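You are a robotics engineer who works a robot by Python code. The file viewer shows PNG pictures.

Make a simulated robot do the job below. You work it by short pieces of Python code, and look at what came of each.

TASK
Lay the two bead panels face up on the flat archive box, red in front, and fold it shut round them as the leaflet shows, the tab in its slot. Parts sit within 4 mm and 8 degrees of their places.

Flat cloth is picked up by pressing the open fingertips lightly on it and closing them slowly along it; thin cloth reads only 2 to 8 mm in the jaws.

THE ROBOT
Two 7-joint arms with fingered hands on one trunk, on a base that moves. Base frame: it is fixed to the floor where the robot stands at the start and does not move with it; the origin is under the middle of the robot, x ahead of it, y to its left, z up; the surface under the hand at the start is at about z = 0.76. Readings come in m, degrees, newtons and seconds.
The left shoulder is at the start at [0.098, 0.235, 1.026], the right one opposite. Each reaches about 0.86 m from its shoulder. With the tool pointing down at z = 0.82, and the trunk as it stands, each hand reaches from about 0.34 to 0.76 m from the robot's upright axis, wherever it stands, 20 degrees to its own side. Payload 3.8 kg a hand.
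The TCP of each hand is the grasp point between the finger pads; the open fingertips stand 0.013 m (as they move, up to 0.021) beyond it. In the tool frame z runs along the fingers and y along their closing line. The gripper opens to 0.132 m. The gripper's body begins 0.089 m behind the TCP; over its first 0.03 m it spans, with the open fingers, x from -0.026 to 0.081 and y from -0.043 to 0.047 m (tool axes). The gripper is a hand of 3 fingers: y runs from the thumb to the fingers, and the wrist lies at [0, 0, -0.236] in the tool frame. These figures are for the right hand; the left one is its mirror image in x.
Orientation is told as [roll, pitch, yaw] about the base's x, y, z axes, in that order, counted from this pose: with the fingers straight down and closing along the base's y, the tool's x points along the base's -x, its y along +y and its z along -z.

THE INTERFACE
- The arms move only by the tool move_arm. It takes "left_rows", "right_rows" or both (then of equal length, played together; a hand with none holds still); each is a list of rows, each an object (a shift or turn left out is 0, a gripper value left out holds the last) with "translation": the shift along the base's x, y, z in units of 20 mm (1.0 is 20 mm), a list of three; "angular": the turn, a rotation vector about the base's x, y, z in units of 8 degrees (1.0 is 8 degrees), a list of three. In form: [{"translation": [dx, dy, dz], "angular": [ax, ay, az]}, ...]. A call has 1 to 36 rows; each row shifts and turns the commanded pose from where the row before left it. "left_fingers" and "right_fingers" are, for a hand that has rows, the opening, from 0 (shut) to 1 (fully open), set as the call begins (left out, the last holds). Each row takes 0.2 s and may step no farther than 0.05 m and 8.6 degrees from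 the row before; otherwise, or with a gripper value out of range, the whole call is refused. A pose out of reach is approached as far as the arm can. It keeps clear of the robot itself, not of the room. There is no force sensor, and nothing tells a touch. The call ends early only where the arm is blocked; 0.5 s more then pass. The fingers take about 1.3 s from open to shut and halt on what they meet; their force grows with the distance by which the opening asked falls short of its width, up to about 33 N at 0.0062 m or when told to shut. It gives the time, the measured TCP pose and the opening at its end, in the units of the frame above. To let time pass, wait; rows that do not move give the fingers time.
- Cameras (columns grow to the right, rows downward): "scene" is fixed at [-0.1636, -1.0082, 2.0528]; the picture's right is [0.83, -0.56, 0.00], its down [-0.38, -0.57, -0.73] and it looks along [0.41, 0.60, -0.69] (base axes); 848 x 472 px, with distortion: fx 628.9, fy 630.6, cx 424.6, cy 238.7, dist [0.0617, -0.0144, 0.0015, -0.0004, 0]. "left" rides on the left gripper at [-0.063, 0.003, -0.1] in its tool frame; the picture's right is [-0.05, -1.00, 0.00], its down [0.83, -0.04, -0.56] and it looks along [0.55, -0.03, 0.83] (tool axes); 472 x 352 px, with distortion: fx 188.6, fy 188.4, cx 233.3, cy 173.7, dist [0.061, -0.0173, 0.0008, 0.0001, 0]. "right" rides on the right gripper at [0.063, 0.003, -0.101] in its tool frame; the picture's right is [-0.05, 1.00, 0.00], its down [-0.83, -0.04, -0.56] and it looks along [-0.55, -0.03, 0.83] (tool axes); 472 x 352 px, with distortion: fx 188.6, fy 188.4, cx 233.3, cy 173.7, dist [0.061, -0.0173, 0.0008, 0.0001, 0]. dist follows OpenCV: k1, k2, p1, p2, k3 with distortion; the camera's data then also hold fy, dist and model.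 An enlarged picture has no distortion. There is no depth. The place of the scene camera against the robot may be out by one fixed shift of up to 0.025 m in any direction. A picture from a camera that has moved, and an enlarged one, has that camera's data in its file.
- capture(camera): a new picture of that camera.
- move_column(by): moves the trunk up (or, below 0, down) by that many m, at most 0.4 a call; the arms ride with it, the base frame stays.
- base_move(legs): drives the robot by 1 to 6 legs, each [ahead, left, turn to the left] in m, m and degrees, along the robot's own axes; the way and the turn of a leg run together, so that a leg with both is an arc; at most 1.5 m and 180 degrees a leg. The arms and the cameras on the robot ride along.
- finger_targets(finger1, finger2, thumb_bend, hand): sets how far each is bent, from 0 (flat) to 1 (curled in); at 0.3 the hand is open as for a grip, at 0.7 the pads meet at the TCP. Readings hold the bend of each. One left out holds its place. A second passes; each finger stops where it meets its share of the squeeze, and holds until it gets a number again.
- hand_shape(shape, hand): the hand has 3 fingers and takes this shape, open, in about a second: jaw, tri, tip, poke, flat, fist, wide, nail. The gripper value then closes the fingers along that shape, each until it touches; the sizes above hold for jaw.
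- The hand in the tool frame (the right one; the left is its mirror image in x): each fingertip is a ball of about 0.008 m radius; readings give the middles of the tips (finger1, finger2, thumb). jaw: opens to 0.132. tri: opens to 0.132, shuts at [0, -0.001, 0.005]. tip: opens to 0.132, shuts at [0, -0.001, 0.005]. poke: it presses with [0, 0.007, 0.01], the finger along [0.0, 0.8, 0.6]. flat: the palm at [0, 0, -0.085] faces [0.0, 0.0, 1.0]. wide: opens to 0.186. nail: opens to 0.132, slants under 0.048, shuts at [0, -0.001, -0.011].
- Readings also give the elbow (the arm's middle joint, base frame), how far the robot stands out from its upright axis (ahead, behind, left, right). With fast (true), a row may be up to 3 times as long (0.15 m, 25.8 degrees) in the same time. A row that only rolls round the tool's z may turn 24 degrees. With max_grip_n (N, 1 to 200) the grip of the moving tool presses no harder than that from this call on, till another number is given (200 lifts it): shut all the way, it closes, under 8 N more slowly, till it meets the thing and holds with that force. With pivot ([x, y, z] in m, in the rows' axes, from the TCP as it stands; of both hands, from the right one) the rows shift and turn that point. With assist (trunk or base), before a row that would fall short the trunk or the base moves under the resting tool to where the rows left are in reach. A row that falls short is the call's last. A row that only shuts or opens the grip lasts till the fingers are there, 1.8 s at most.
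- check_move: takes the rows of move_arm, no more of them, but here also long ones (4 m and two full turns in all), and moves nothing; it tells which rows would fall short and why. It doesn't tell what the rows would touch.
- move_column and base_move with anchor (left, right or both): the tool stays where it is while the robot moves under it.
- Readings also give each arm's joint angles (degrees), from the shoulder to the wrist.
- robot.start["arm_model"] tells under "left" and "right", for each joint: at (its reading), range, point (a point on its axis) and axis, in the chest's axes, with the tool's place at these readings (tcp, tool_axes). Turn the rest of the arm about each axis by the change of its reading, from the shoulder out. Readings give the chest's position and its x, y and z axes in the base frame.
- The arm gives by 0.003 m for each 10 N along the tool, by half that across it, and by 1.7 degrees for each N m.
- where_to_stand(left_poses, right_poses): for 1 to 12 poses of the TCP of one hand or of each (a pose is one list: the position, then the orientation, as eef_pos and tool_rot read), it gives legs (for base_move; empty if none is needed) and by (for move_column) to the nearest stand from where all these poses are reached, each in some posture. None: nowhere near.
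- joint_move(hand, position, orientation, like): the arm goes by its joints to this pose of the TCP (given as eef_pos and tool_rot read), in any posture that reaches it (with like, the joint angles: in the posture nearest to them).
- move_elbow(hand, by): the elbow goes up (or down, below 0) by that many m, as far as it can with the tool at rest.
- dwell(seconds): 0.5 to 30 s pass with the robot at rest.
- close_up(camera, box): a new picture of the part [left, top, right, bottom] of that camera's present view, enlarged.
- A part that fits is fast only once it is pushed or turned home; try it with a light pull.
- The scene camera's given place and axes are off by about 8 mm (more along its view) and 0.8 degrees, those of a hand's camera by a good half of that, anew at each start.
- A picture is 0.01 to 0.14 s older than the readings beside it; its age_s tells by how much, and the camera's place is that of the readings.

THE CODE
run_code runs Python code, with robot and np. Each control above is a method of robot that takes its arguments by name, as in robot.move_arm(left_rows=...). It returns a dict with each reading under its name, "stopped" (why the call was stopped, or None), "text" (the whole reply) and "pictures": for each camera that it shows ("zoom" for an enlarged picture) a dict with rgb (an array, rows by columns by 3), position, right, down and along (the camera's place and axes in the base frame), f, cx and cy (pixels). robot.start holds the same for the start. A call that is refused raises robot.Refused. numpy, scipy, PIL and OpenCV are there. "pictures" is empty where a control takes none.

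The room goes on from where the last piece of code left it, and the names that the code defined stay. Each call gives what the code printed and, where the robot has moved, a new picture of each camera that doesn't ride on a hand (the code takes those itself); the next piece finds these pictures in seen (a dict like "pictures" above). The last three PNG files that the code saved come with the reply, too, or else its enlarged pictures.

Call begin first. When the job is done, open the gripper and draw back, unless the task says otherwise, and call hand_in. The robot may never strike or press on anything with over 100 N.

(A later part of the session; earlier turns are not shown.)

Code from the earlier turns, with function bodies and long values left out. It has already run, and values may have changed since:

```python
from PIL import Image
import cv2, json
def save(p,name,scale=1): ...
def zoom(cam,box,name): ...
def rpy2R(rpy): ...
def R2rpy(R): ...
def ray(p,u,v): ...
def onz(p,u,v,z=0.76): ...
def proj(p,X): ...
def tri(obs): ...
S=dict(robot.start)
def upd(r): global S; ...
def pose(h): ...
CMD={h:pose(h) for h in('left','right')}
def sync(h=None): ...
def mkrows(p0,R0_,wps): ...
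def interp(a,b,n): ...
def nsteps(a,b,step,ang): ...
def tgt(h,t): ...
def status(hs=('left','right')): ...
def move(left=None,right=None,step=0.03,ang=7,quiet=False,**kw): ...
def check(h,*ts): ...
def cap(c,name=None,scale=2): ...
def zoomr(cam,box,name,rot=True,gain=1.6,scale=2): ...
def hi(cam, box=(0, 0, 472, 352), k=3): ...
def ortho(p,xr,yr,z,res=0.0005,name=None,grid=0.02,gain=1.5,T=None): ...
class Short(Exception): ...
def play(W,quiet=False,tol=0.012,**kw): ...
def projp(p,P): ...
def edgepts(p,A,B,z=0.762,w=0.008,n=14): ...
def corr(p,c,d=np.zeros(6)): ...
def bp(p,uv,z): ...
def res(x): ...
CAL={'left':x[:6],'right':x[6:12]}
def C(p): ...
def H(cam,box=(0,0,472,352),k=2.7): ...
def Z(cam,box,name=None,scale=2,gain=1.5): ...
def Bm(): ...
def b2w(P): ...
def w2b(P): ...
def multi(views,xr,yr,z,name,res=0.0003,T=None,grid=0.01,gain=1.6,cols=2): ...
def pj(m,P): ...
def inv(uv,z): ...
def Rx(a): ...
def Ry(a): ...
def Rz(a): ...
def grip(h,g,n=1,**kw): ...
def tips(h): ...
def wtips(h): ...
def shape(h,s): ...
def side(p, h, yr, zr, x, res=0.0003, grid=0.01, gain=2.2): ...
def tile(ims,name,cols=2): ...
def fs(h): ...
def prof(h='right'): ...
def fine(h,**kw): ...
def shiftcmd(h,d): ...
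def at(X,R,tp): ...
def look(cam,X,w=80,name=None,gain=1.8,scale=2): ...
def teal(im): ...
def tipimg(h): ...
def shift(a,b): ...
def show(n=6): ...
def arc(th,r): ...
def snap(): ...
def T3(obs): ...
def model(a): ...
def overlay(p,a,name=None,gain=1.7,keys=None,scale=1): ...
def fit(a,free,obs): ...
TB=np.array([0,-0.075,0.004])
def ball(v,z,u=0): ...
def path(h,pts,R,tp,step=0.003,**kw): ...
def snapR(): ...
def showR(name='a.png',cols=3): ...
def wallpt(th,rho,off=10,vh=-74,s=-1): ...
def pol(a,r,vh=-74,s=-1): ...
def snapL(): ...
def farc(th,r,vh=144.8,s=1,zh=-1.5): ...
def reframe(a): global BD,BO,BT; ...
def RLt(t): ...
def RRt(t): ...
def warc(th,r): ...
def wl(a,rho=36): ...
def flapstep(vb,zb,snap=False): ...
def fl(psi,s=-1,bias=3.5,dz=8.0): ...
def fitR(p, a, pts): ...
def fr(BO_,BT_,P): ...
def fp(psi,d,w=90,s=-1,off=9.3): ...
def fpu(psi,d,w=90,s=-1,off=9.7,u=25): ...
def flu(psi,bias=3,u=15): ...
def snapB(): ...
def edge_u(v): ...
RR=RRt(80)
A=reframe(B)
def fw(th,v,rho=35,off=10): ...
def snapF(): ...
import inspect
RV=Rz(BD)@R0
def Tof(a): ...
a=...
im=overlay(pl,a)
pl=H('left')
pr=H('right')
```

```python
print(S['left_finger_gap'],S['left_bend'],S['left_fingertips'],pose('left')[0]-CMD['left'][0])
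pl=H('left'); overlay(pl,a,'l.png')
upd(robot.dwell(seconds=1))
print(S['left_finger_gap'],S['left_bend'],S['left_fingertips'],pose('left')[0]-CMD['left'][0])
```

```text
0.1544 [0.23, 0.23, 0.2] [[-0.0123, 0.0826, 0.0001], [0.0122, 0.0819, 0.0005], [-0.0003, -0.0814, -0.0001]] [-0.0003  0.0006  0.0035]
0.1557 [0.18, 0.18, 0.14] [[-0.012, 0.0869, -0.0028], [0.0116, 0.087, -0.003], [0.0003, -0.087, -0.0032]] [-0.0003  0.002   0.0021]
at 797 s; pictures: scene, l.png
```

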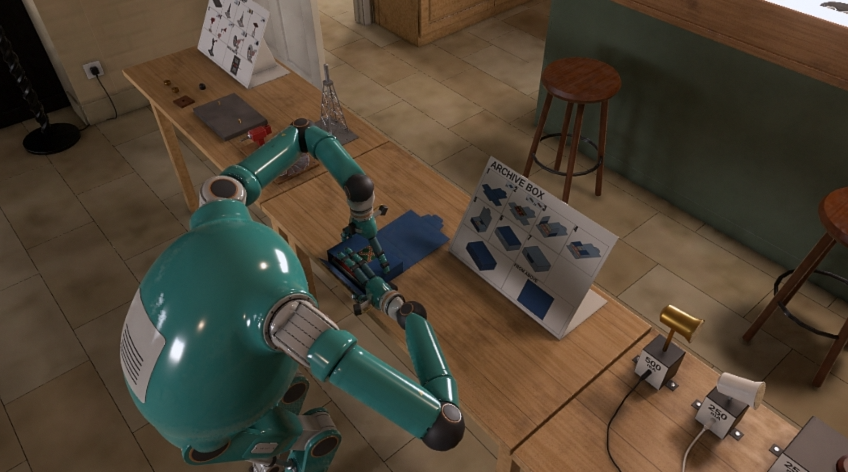

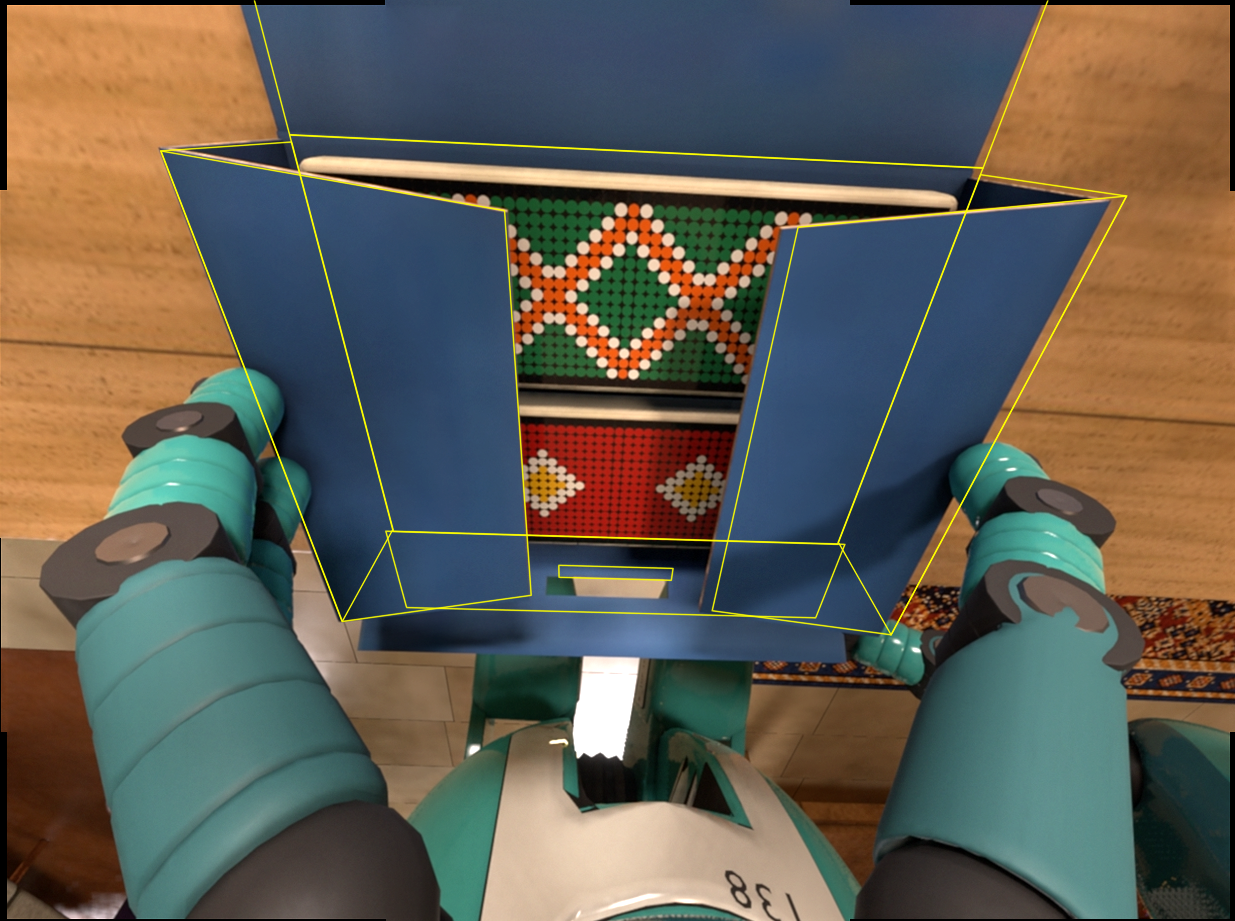

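```python
path('right',[fw(t,-80,35,10) for t in (45,55,65,72)],RR,TB,step=0.003)
print(S['left_finger_gap'],S['left_bend'])
pr=H('right'); overlay(pr,dict(A,F=80),'r.png')
pl=H('left'); overlay(pl,dict(a,F=80),'l.png')
ps=look('scene',ball(0,20,0),w=160,name='s.png',gain=1.5)
```

```text
right [0.3197 0.001  0.8659] [80.  -0.1  9.3] err mm [1.3 3.  0.9] deg [ 0.  -0.1  0.1] gap 0.1316 q [ 58  71 -44 135 132 -29 -69]
0.1552 [0.21, 0.21, 0.2]
at 800 s; pictures: scene, r.png, l.png, s.png
```

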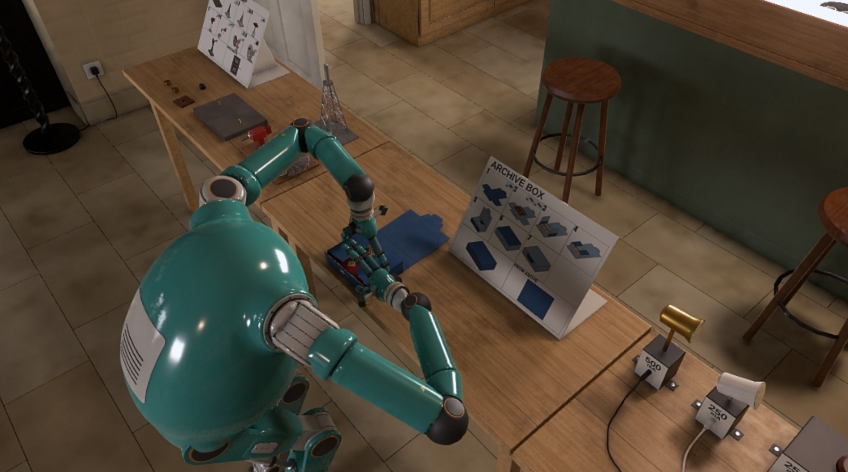

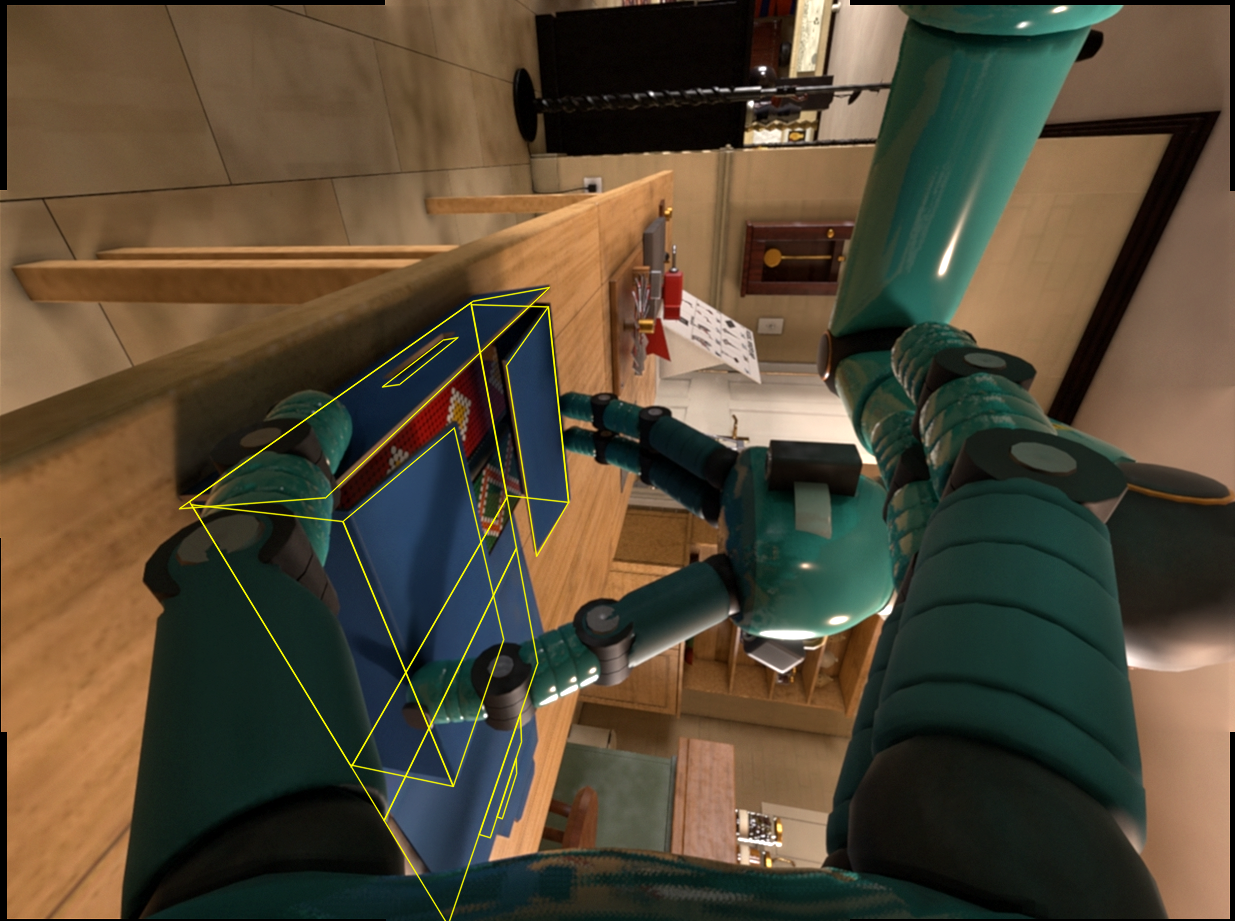

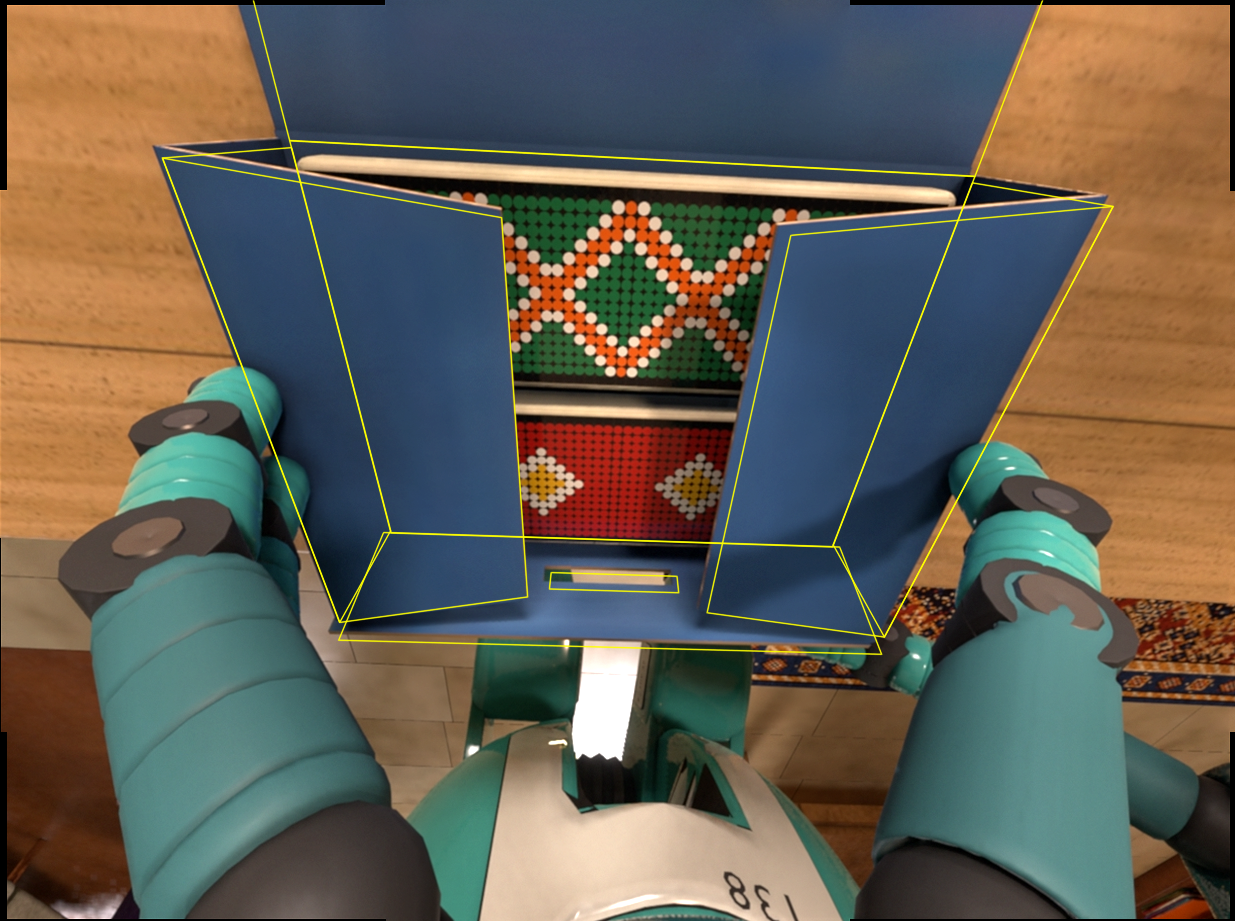

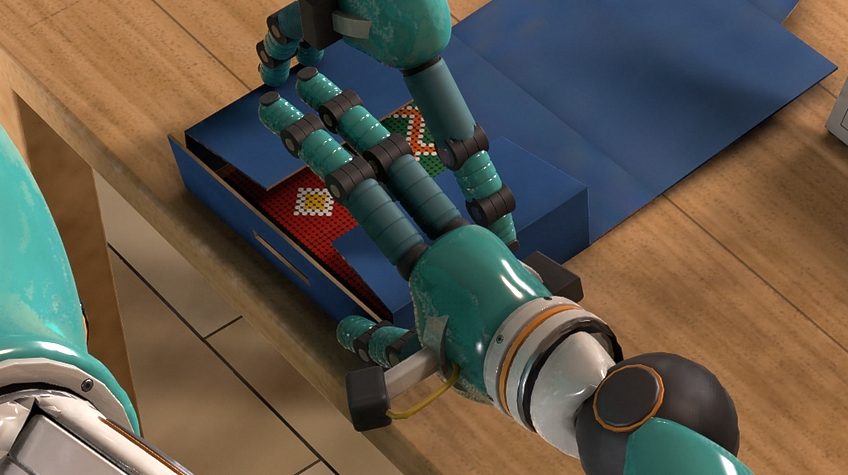

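```python
path('right',[fw(t,-80,35,10) for t in (77,83)],RR,TB,step=0.002)
print(S['left_finger_gap'],S['left_bend'])
pr=H('right'); overlay(pr,dict(A,F=90),'r.png')
pl=H('left'); overlay(pl,dict(a,F=90),'l.png')
ps=look('scene',ball(0,20,0),w=160,name='s.png',gain=1.5)
```

```text
right [0.3246 0.001  0.8675] [80.1 -0.1  9.3] err mm [ 0.2  2.2 -0.8] deg [ 0.1 -0.1  0.1] gap 0.1315 q [ 59  71 -44 134 134 -29 -70]
0.1522 [0.21, 0.21, 0.2]
at 802 s; pictures: scene, r.png, l.png, s.png
```

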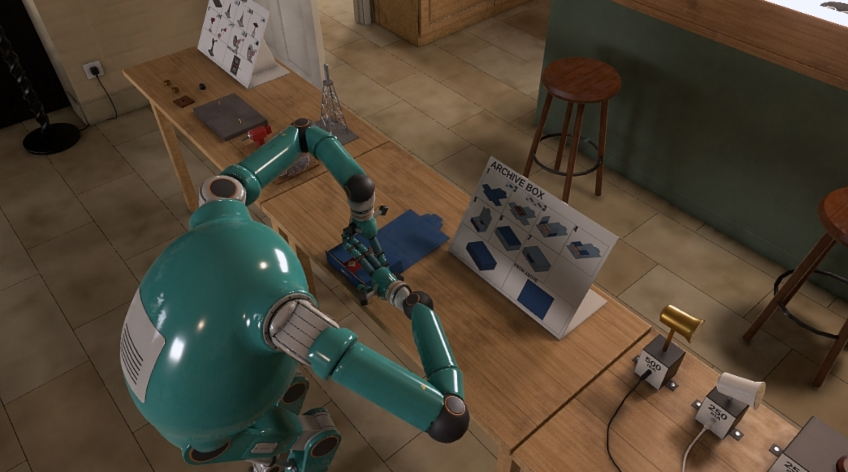

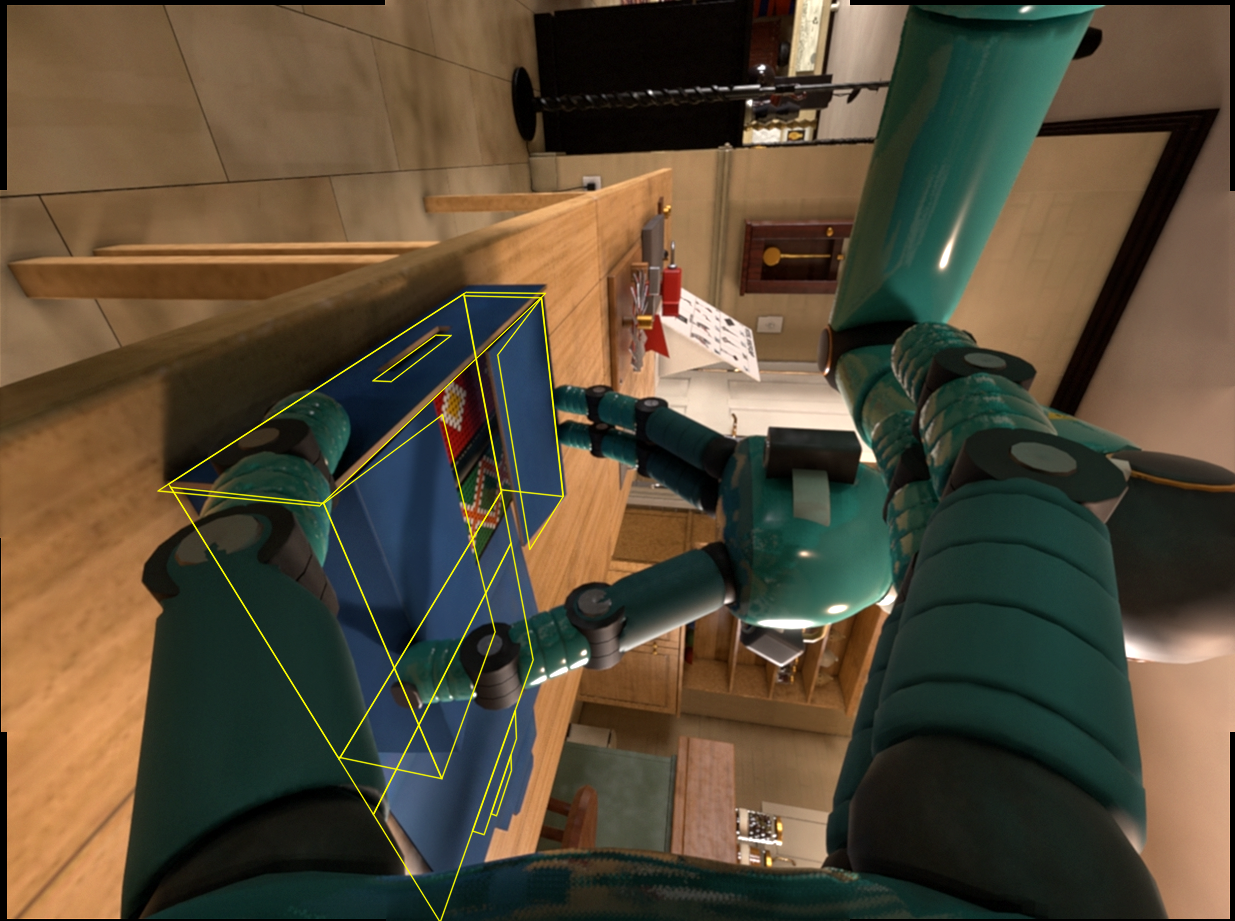

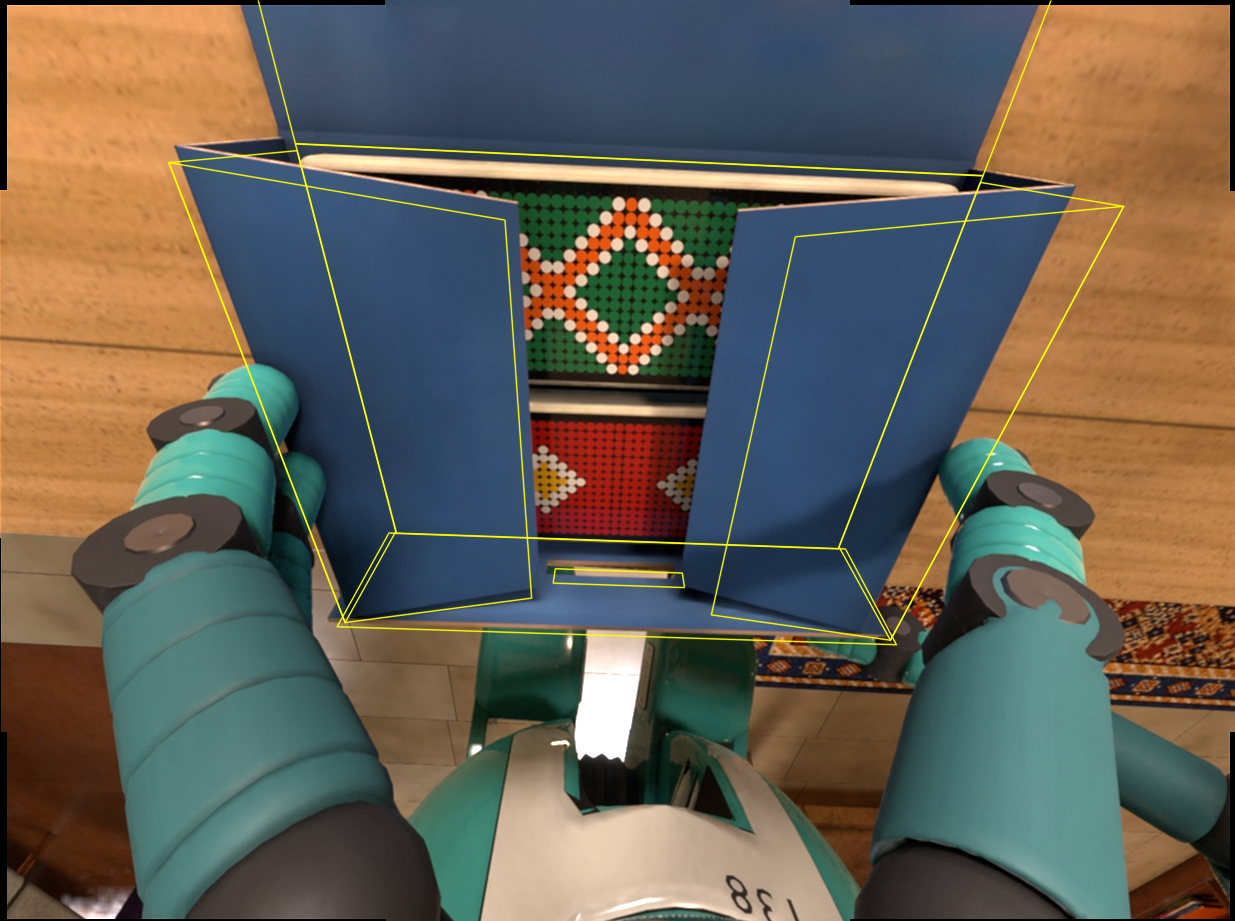

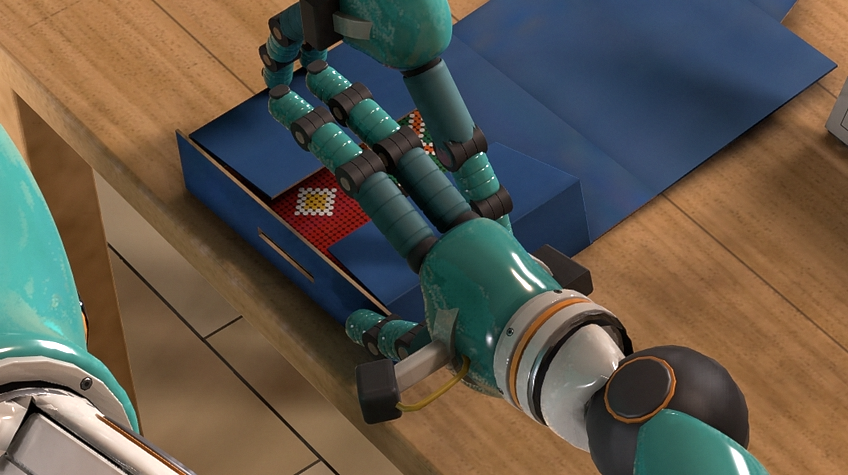

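```python
for i in range(16):
    upd(robot.dwell(seconds=1.0)); t=np.array(S['left_fingertips']); print(round(S['t'],1),np.round(t[:,1]*1000), np.round((pose('left')[0]-CMD['left'][0])*1000,1))
pl=H('left'); overlay(pl,dict(a,F=90),'l.png')
```

```text
802.5 [ 84.  86. -85.] [-0.6  3.   3.2]
803.5 [ 84.  86. -85.] [-0.6  3.   3.3]
804.5 [ 87.  87. -87.] [0.3 1.5 1.1]
805.6 [ 88.  88. -87.] [0.2 1.5 0.9]
806.6 [ 82.  82. -82.] [1.2 1.6 4.6]
807.7 [ 82.  82. -83.] [1.3 1.7 4.6]
808.7 [ 82.  82. -83.] [1.3 1.7 4.6]
809.7 [ 82.  82. -83.] [1.3 1.7 4.6]
810.7 [ 82.  82. -83.] [1.3 1.7 4.6]
811.7 [ 88.  88. -87.] [0.7 2.1 1.2]
812.7 [ 88.  88. -87.] [0.7 2.1 1.2]
813.7 [ 88.  88. -87.] [0.7 2.2 1.2]
814.7 [ 88.  88. -87.] [0.7 2.2 1.2]
815.7 [ 88.  88. -87.] [0.7 2.2 1.2]
816.7 [ 88.  88. -87.] [0.7 2.2 1.2]
817.7 [ 88.  88. -87.] [0.7 2.2 1.2]
at 818 s; pictures: scene, l.png
```

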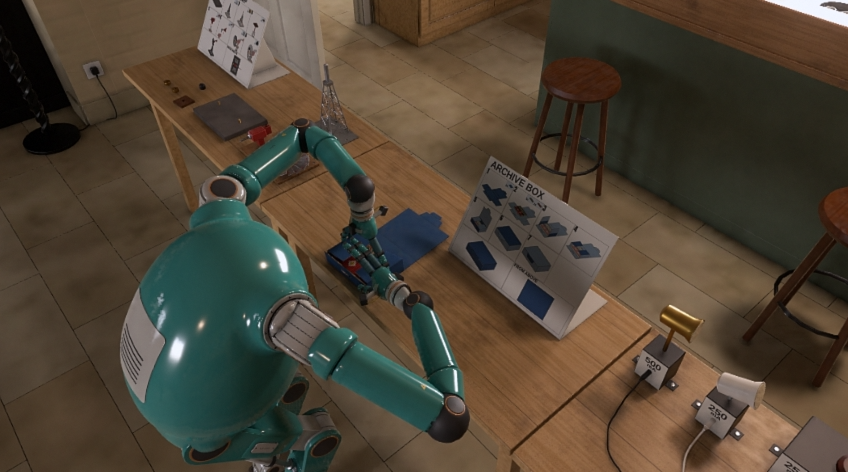

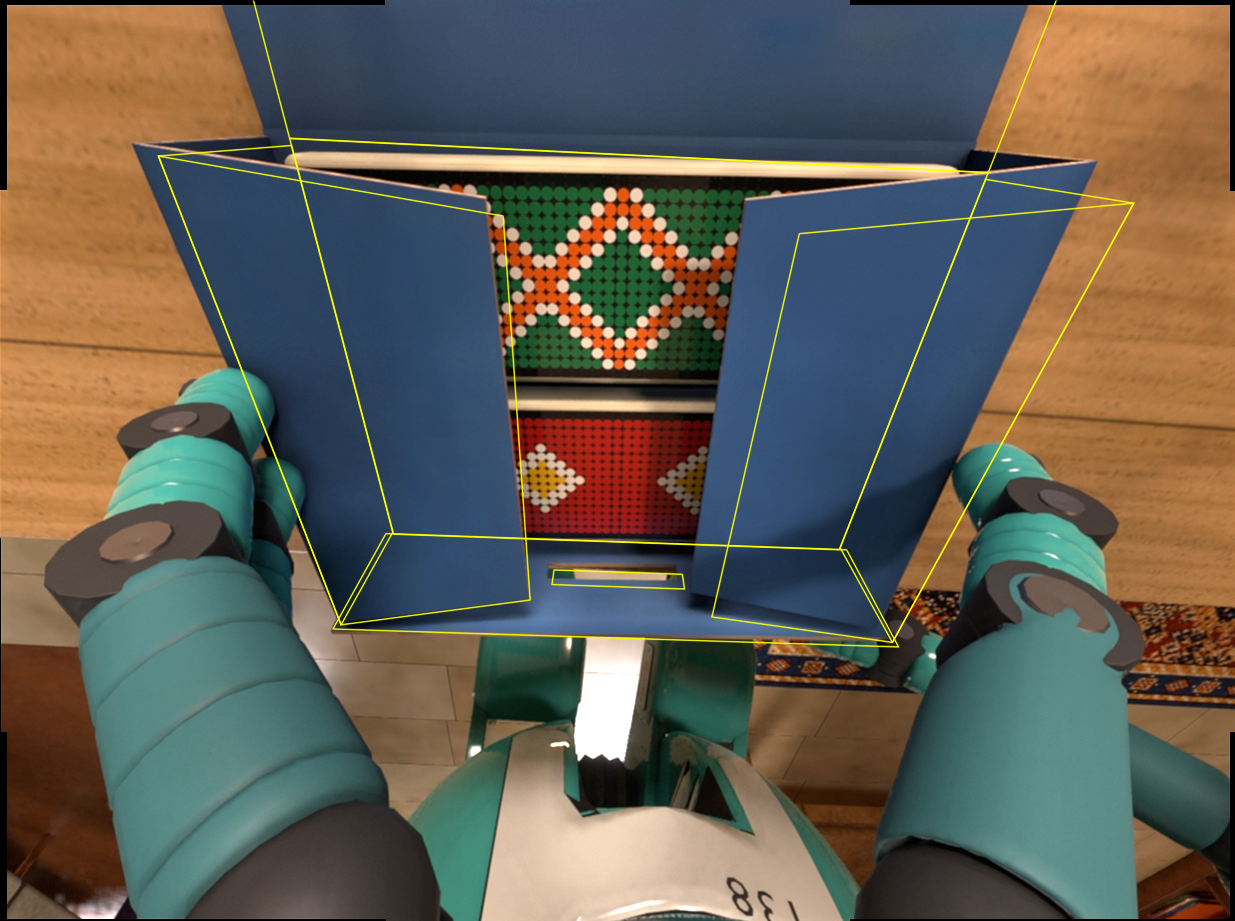

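```python
a=fit(dict(a,F=90),['du','dv','yaw','Lw','Rw','Lf','Rf','F'],[(pl,'Lw',2,(134,144)),(pl,'Rw',2,(1096,162)),(pl,'Lf',2,(487,198)),(pl,'Rf',2,(746,200)),(pl,'base',1,(266,137)),(pl,'base',2,(975,150)),(pl,'Rf',3,(692,595)),(pl,'F',3,(332,628)),(pl,'F',2,(895,641))])
overlay(pl,a,'l.png')
ps=look('scene',ball(50,30,-60),w=70,name='s.png',gain=2)
pz=look('right',ball(-80,40,-62),w=120,name='r.png',gain=2.5)
```

```text
{'du': -3.2, 'dv': -0.8, 'yaw': 2.0, 'Rw': 95.1, 'Rf': 91.0, 'Lw': 91.6, 'Lf': 96.8, 'F': 86.5} res [ 1  4  0  2 -1 -1  1  4  0 -5  2 -6 -2 -1 -3  4  1 -1]
at 818 s; pictures: l.png, s.png, r.png
```

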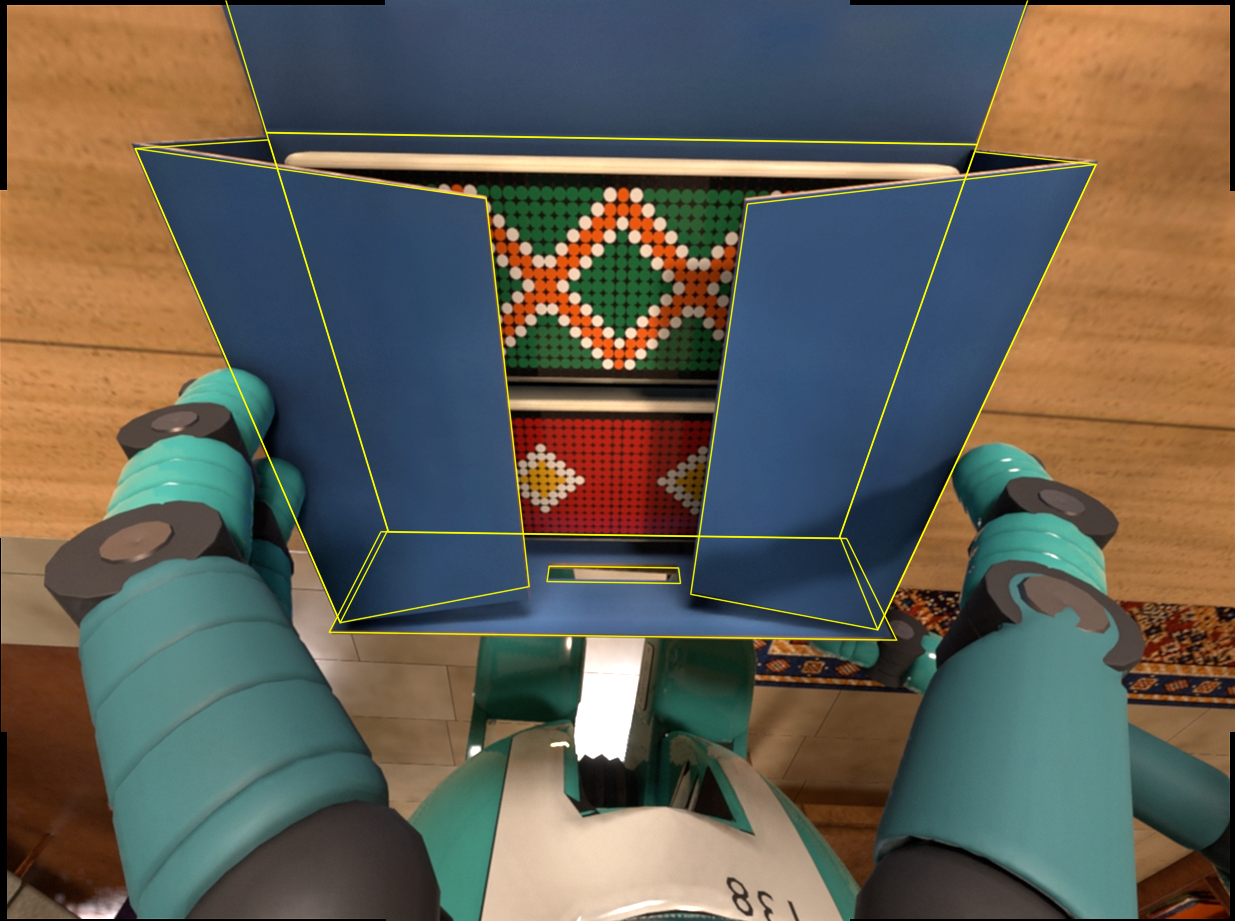

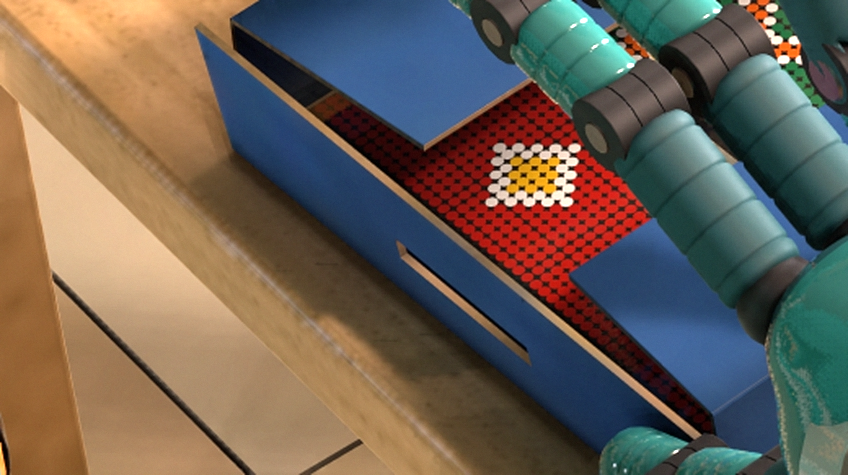

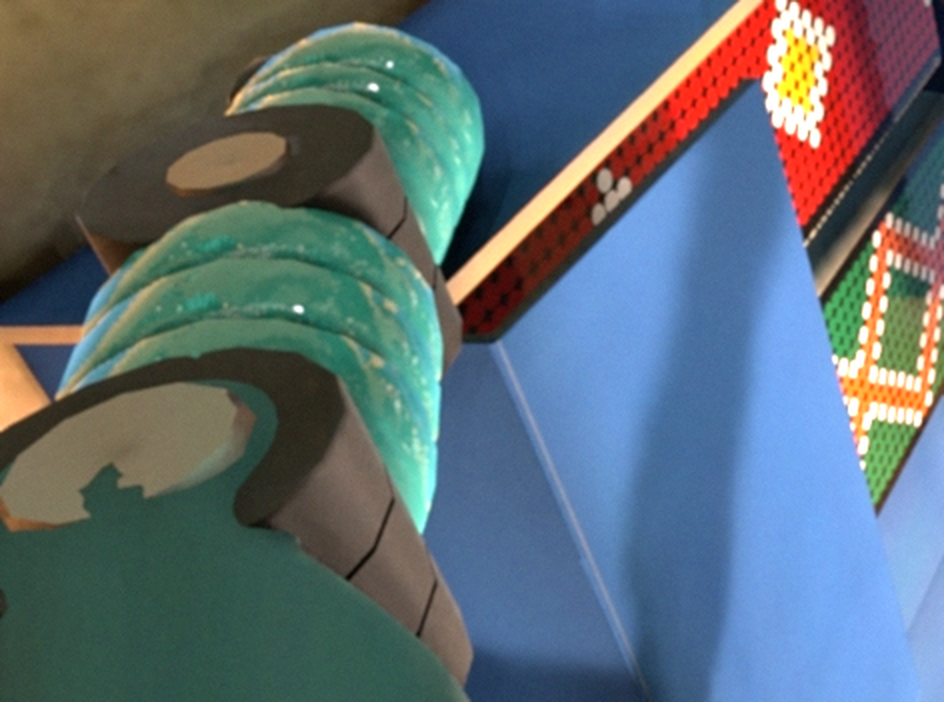

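```python
move(left=(ball(-4,46,1),RV),step=0.002)
path('right',[fw(t,-79,35,10) for t in (86,90)],RR,TB,step=0.001)
for i in range(4):
    upd(robot.dwell(seconds=1.0)); t=np.array(S['left_fingertips']); print(round(S['t'],1),np.round(t[:,1]*1000), np.round((pose('left')[0]-CMD['left'][0])*1000,1))
ps=look('scene',ball(50,30,-60),w=70,name='s.png',gain=2)
pl=H('left'); overlay(pl,a,'l.png')
```

```text
left [0.3935 0.077  0.8079] [ 0.6 -0.3  7.4] err mm [-1.6  1.   1.7] deg [ 0.6 -0.2 -0.4] gap 0.1572 q [109  55 -69 125 -89  92  12]
right [0.3289 0.0022 0.8693] [80.  -0.2  9.3] err mm [ 0.4  1.8 -0.5] deg [ 0.  -0.2  0.1] gap 0.1318 q [ 60  71 -44 133 134 -30 -69]
821.1 [ 83.  81. -82.] [0.6 2.5 3.8]
822.1 [ 83.  81. -82.] [0.6 2.5 3.8]
823.1 [ 83.  81. -82.] [0.7 2.5 3.8]
824.1 [ 83.  81. -82.] [0.7 2.5 3.8]
at 824 s; pictures: scene, s.png, l.png
```

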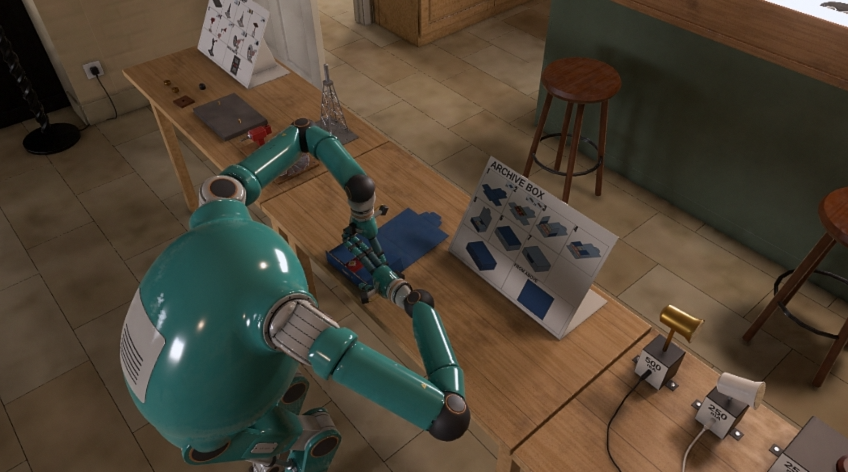

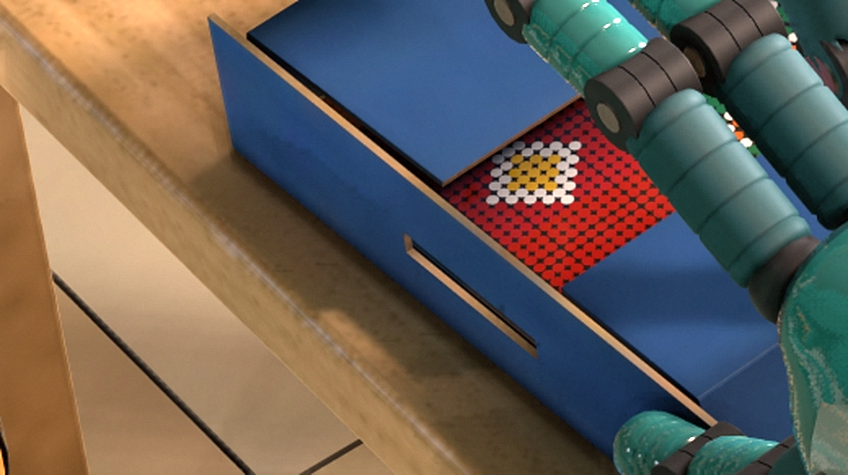

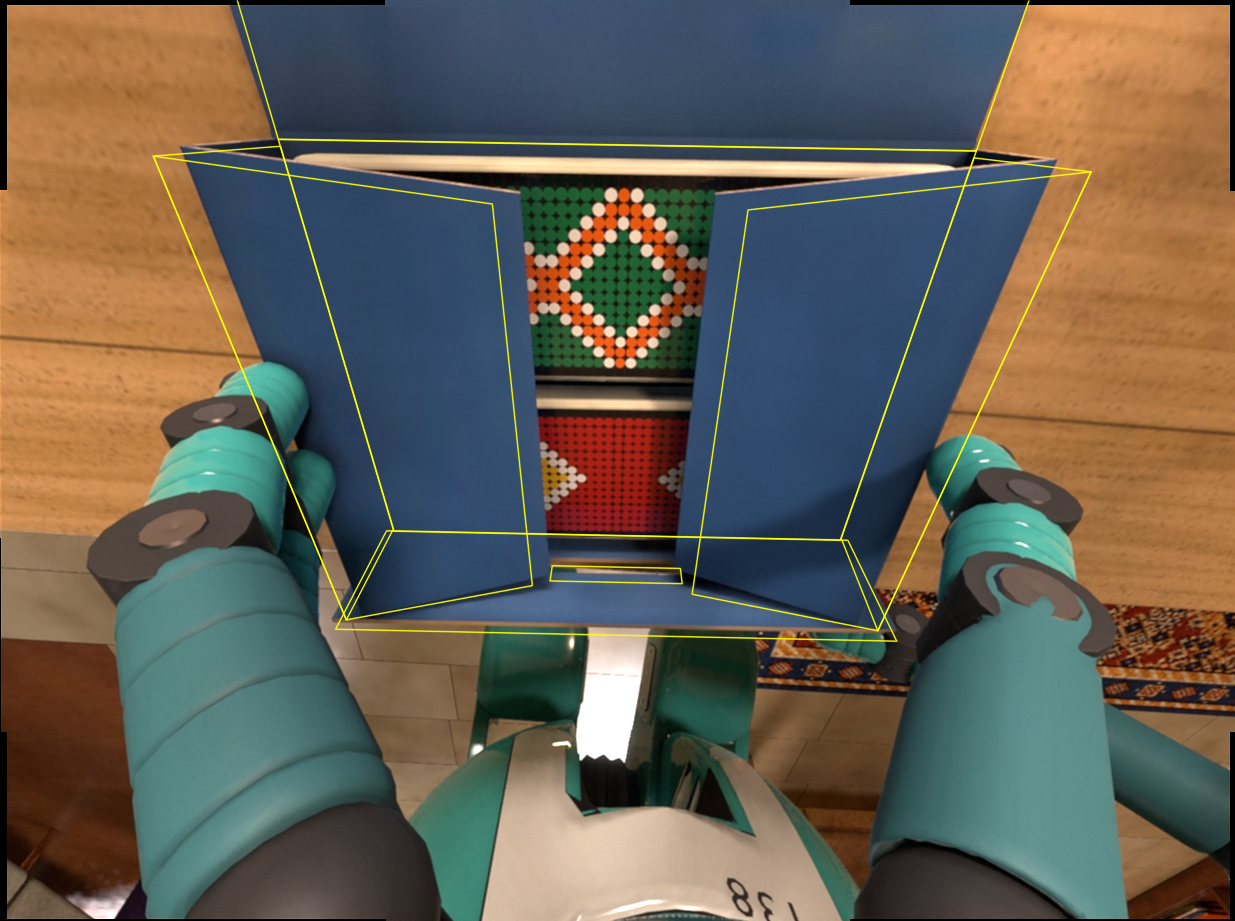

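```python
for i in range(4):
    upd(robot.dwell(seconds=5.0)); t=np.array(S['left_fingertips']); print(round(S['t'],1),np.round(t[:,1]*1000), np.round((pose('left')[0]-CMD['left'][0])*1000,1))
path('right',[fw(t,-79,35,10) for t in (80,70,60,50)]+[ball(-82,24,-112)],RR,TB,step=0.003)
move(left=(ball(-4,56,1),RV),step=0.002)
move(left=(ball(-4,100,1),RV),step=0.015)
pr=H('right'); overlay(pr,dict(A,F=67),'r.png')
pl=H('left'); overlay(pl,dict(a,F=67),'l.png')
ps=look('scene',ball(0,20,0),w=160,name='s.png',gain=1.5)
```

```text
829.1 [ 83.  82. -82.] [0.7 2.5 3.6]
834.1 [ 88.  88. -88.] [0.3 2.1 1.3]
839.1 [ 89.  88. -88.] [0.3 2.1 1.3]
844.1 [ 89.  88. -88.] [0.3 2.1 1.3]
right [ 0.2931 -0.0046  0.8599] [80.  -0.3  9.3] err mm [0.9 3.  1.1] deg [ 0.  -0.3  0.1] gap 0.1317 q [ 54  73 -44 139 131 -27 -71]
left [0.3947 0.0777 0.8174] [-0.2 -0.2  7.4] err mm [-0.4  1.7  1.2] deg [-0.2 -0.2 -0.4] gap 0.1621 q [110  56 -68 126 -88  92  12]
left [0.3938 0.0783 0.8597] [-0.2 -0.2  7.4] err mm [-1.3  2.3 -0.5] deg [-0.2 -0.2 -0.4] gap 0.1621 q [116  57 -64 125 -80  96  12]
at 851 s; pictures: scene, r.png, l.png, s.png
```

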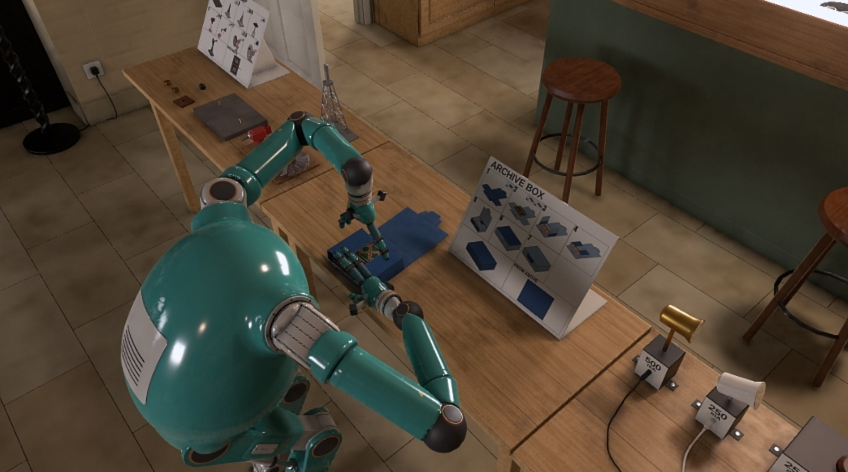

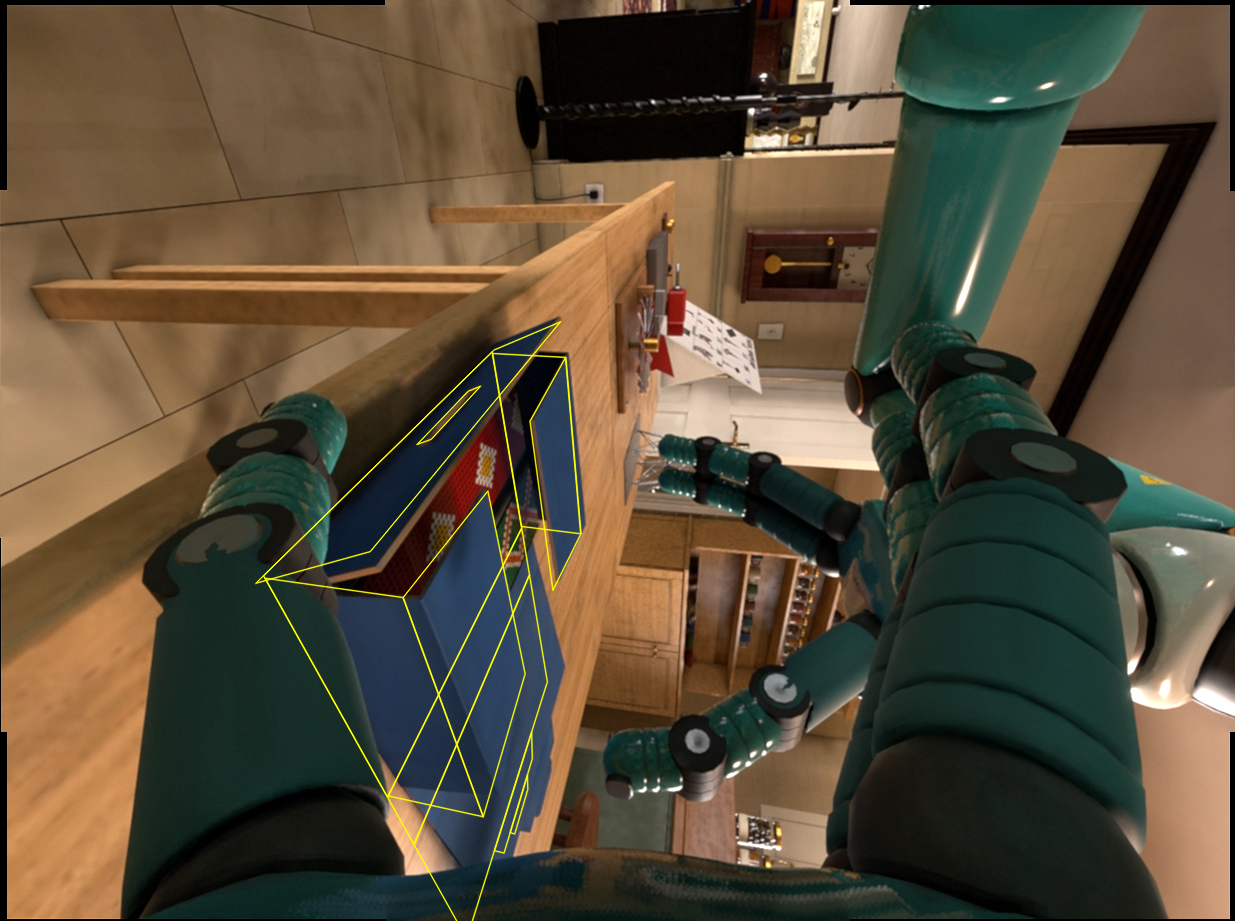

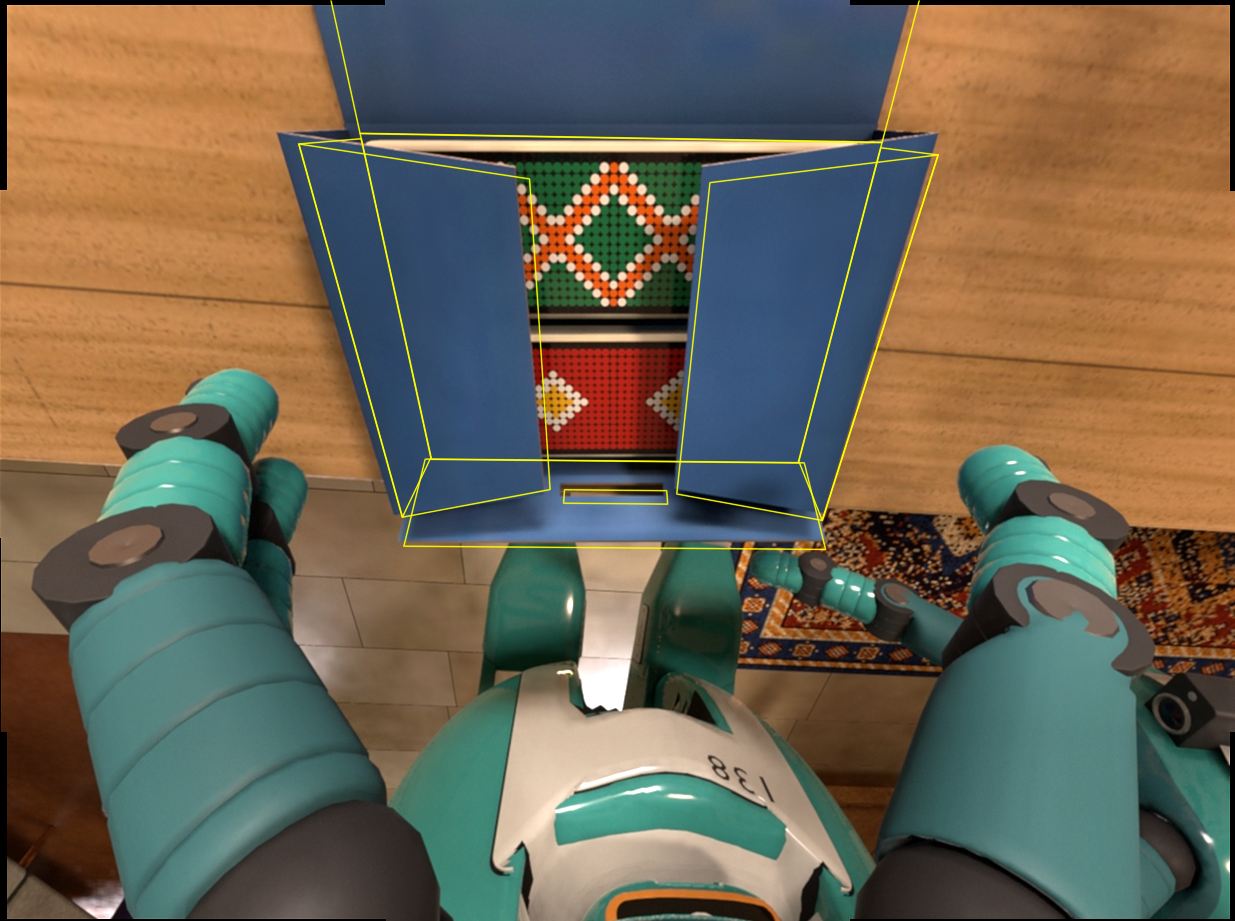

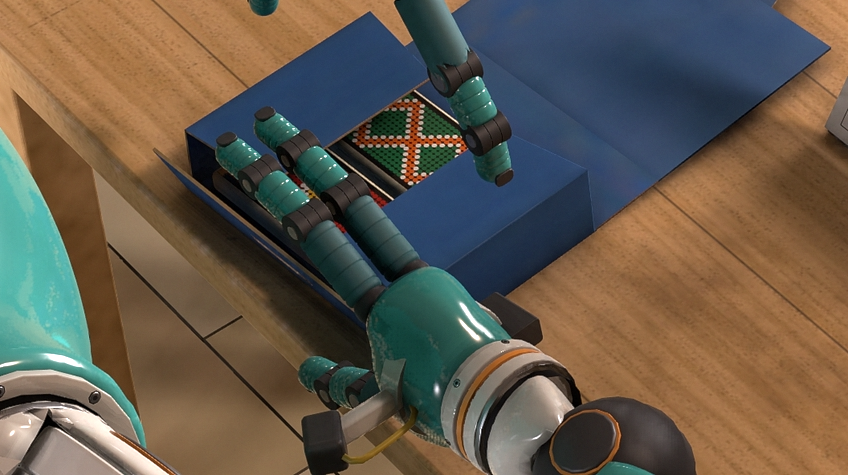

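```python
path('right',[ball(-140,60,-112),ball(-190,120,-90)],RR,TB,step=0.02)
move(right=(ball(-200,190,-50),RV),left=(ball(0,100,-30),RV))
pl1=H('left')
move(left=(ball(0,100,30),RV))
pl2=H('left')
move(left=(ball(20,130,230),RV))
pl3=H('left')
move(right=(ball(0,100,10),RV))
pr1=H('right')
Image.fromarray(np.clip(pl1['rgb']*1.7,0,255).astype(np.uint8)).save('l1.png')
Image.fromarray(np.clip(pr1['rgb']*1.7,0,255).astype(np.uint8)).save('r1.png')
Image.fromarray(np.clip(pl3['rgb']*1.7,0,255).astype(np.uint8)).save('l3.png')
```

```text
right [ 0.3296 -0.1088  0.9547] [80.  -0.3  9.3] err mm [ 1.   2.9 -0.1] deg [ 0.  -0.3  0.1] gap 0.1317 q [ 33  74   5 133 145 -56 -62]
left [0.3642 0.079  0.8595] [-0.1 -0.1  7.4] err mm [ 0.4  3.2 -0.7] deg [-0.1 -0.1 -0.4] gap 0.1621 q [115  57 -64 130 -80  95  18]
right [ 0.3705 -0.1224  0.9493] [-0.3  0.   8. ] err mm [-0.6  2.7 -0.9] deg [-0.3 -0.   0.2] gap 0.1317 q [ 118   64  -51  127  113 -106   -4]
left [0.4231 0.0862 0.861 ] [-0.2 -0.1  7.4] err mm [-0.2  2.3  0.8] deg [-0.2 -0.1 -0.4] gap 0.1621 q [113  58 -64 120 -82  97   6]
left [0.6193 0.1341 0.8916] [-0.1  0.   7.4] err mm [0.6 3.3 1.4] deg [-0.1 -0.  -0.4] gap 0.1621 q [118  49 -65  71 -89 101 -34]
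right [0.4034 0.0825 0.8602] [-0.3  0.   8. ] err mm [-0.   1.3  0. ] deg [-0.3 -0.   0.2] gap 0.1317 q [123  28 -69 100  95 -96   1]
at 860 s; pictures: scene, l1.png, r1.png, l3.png
```

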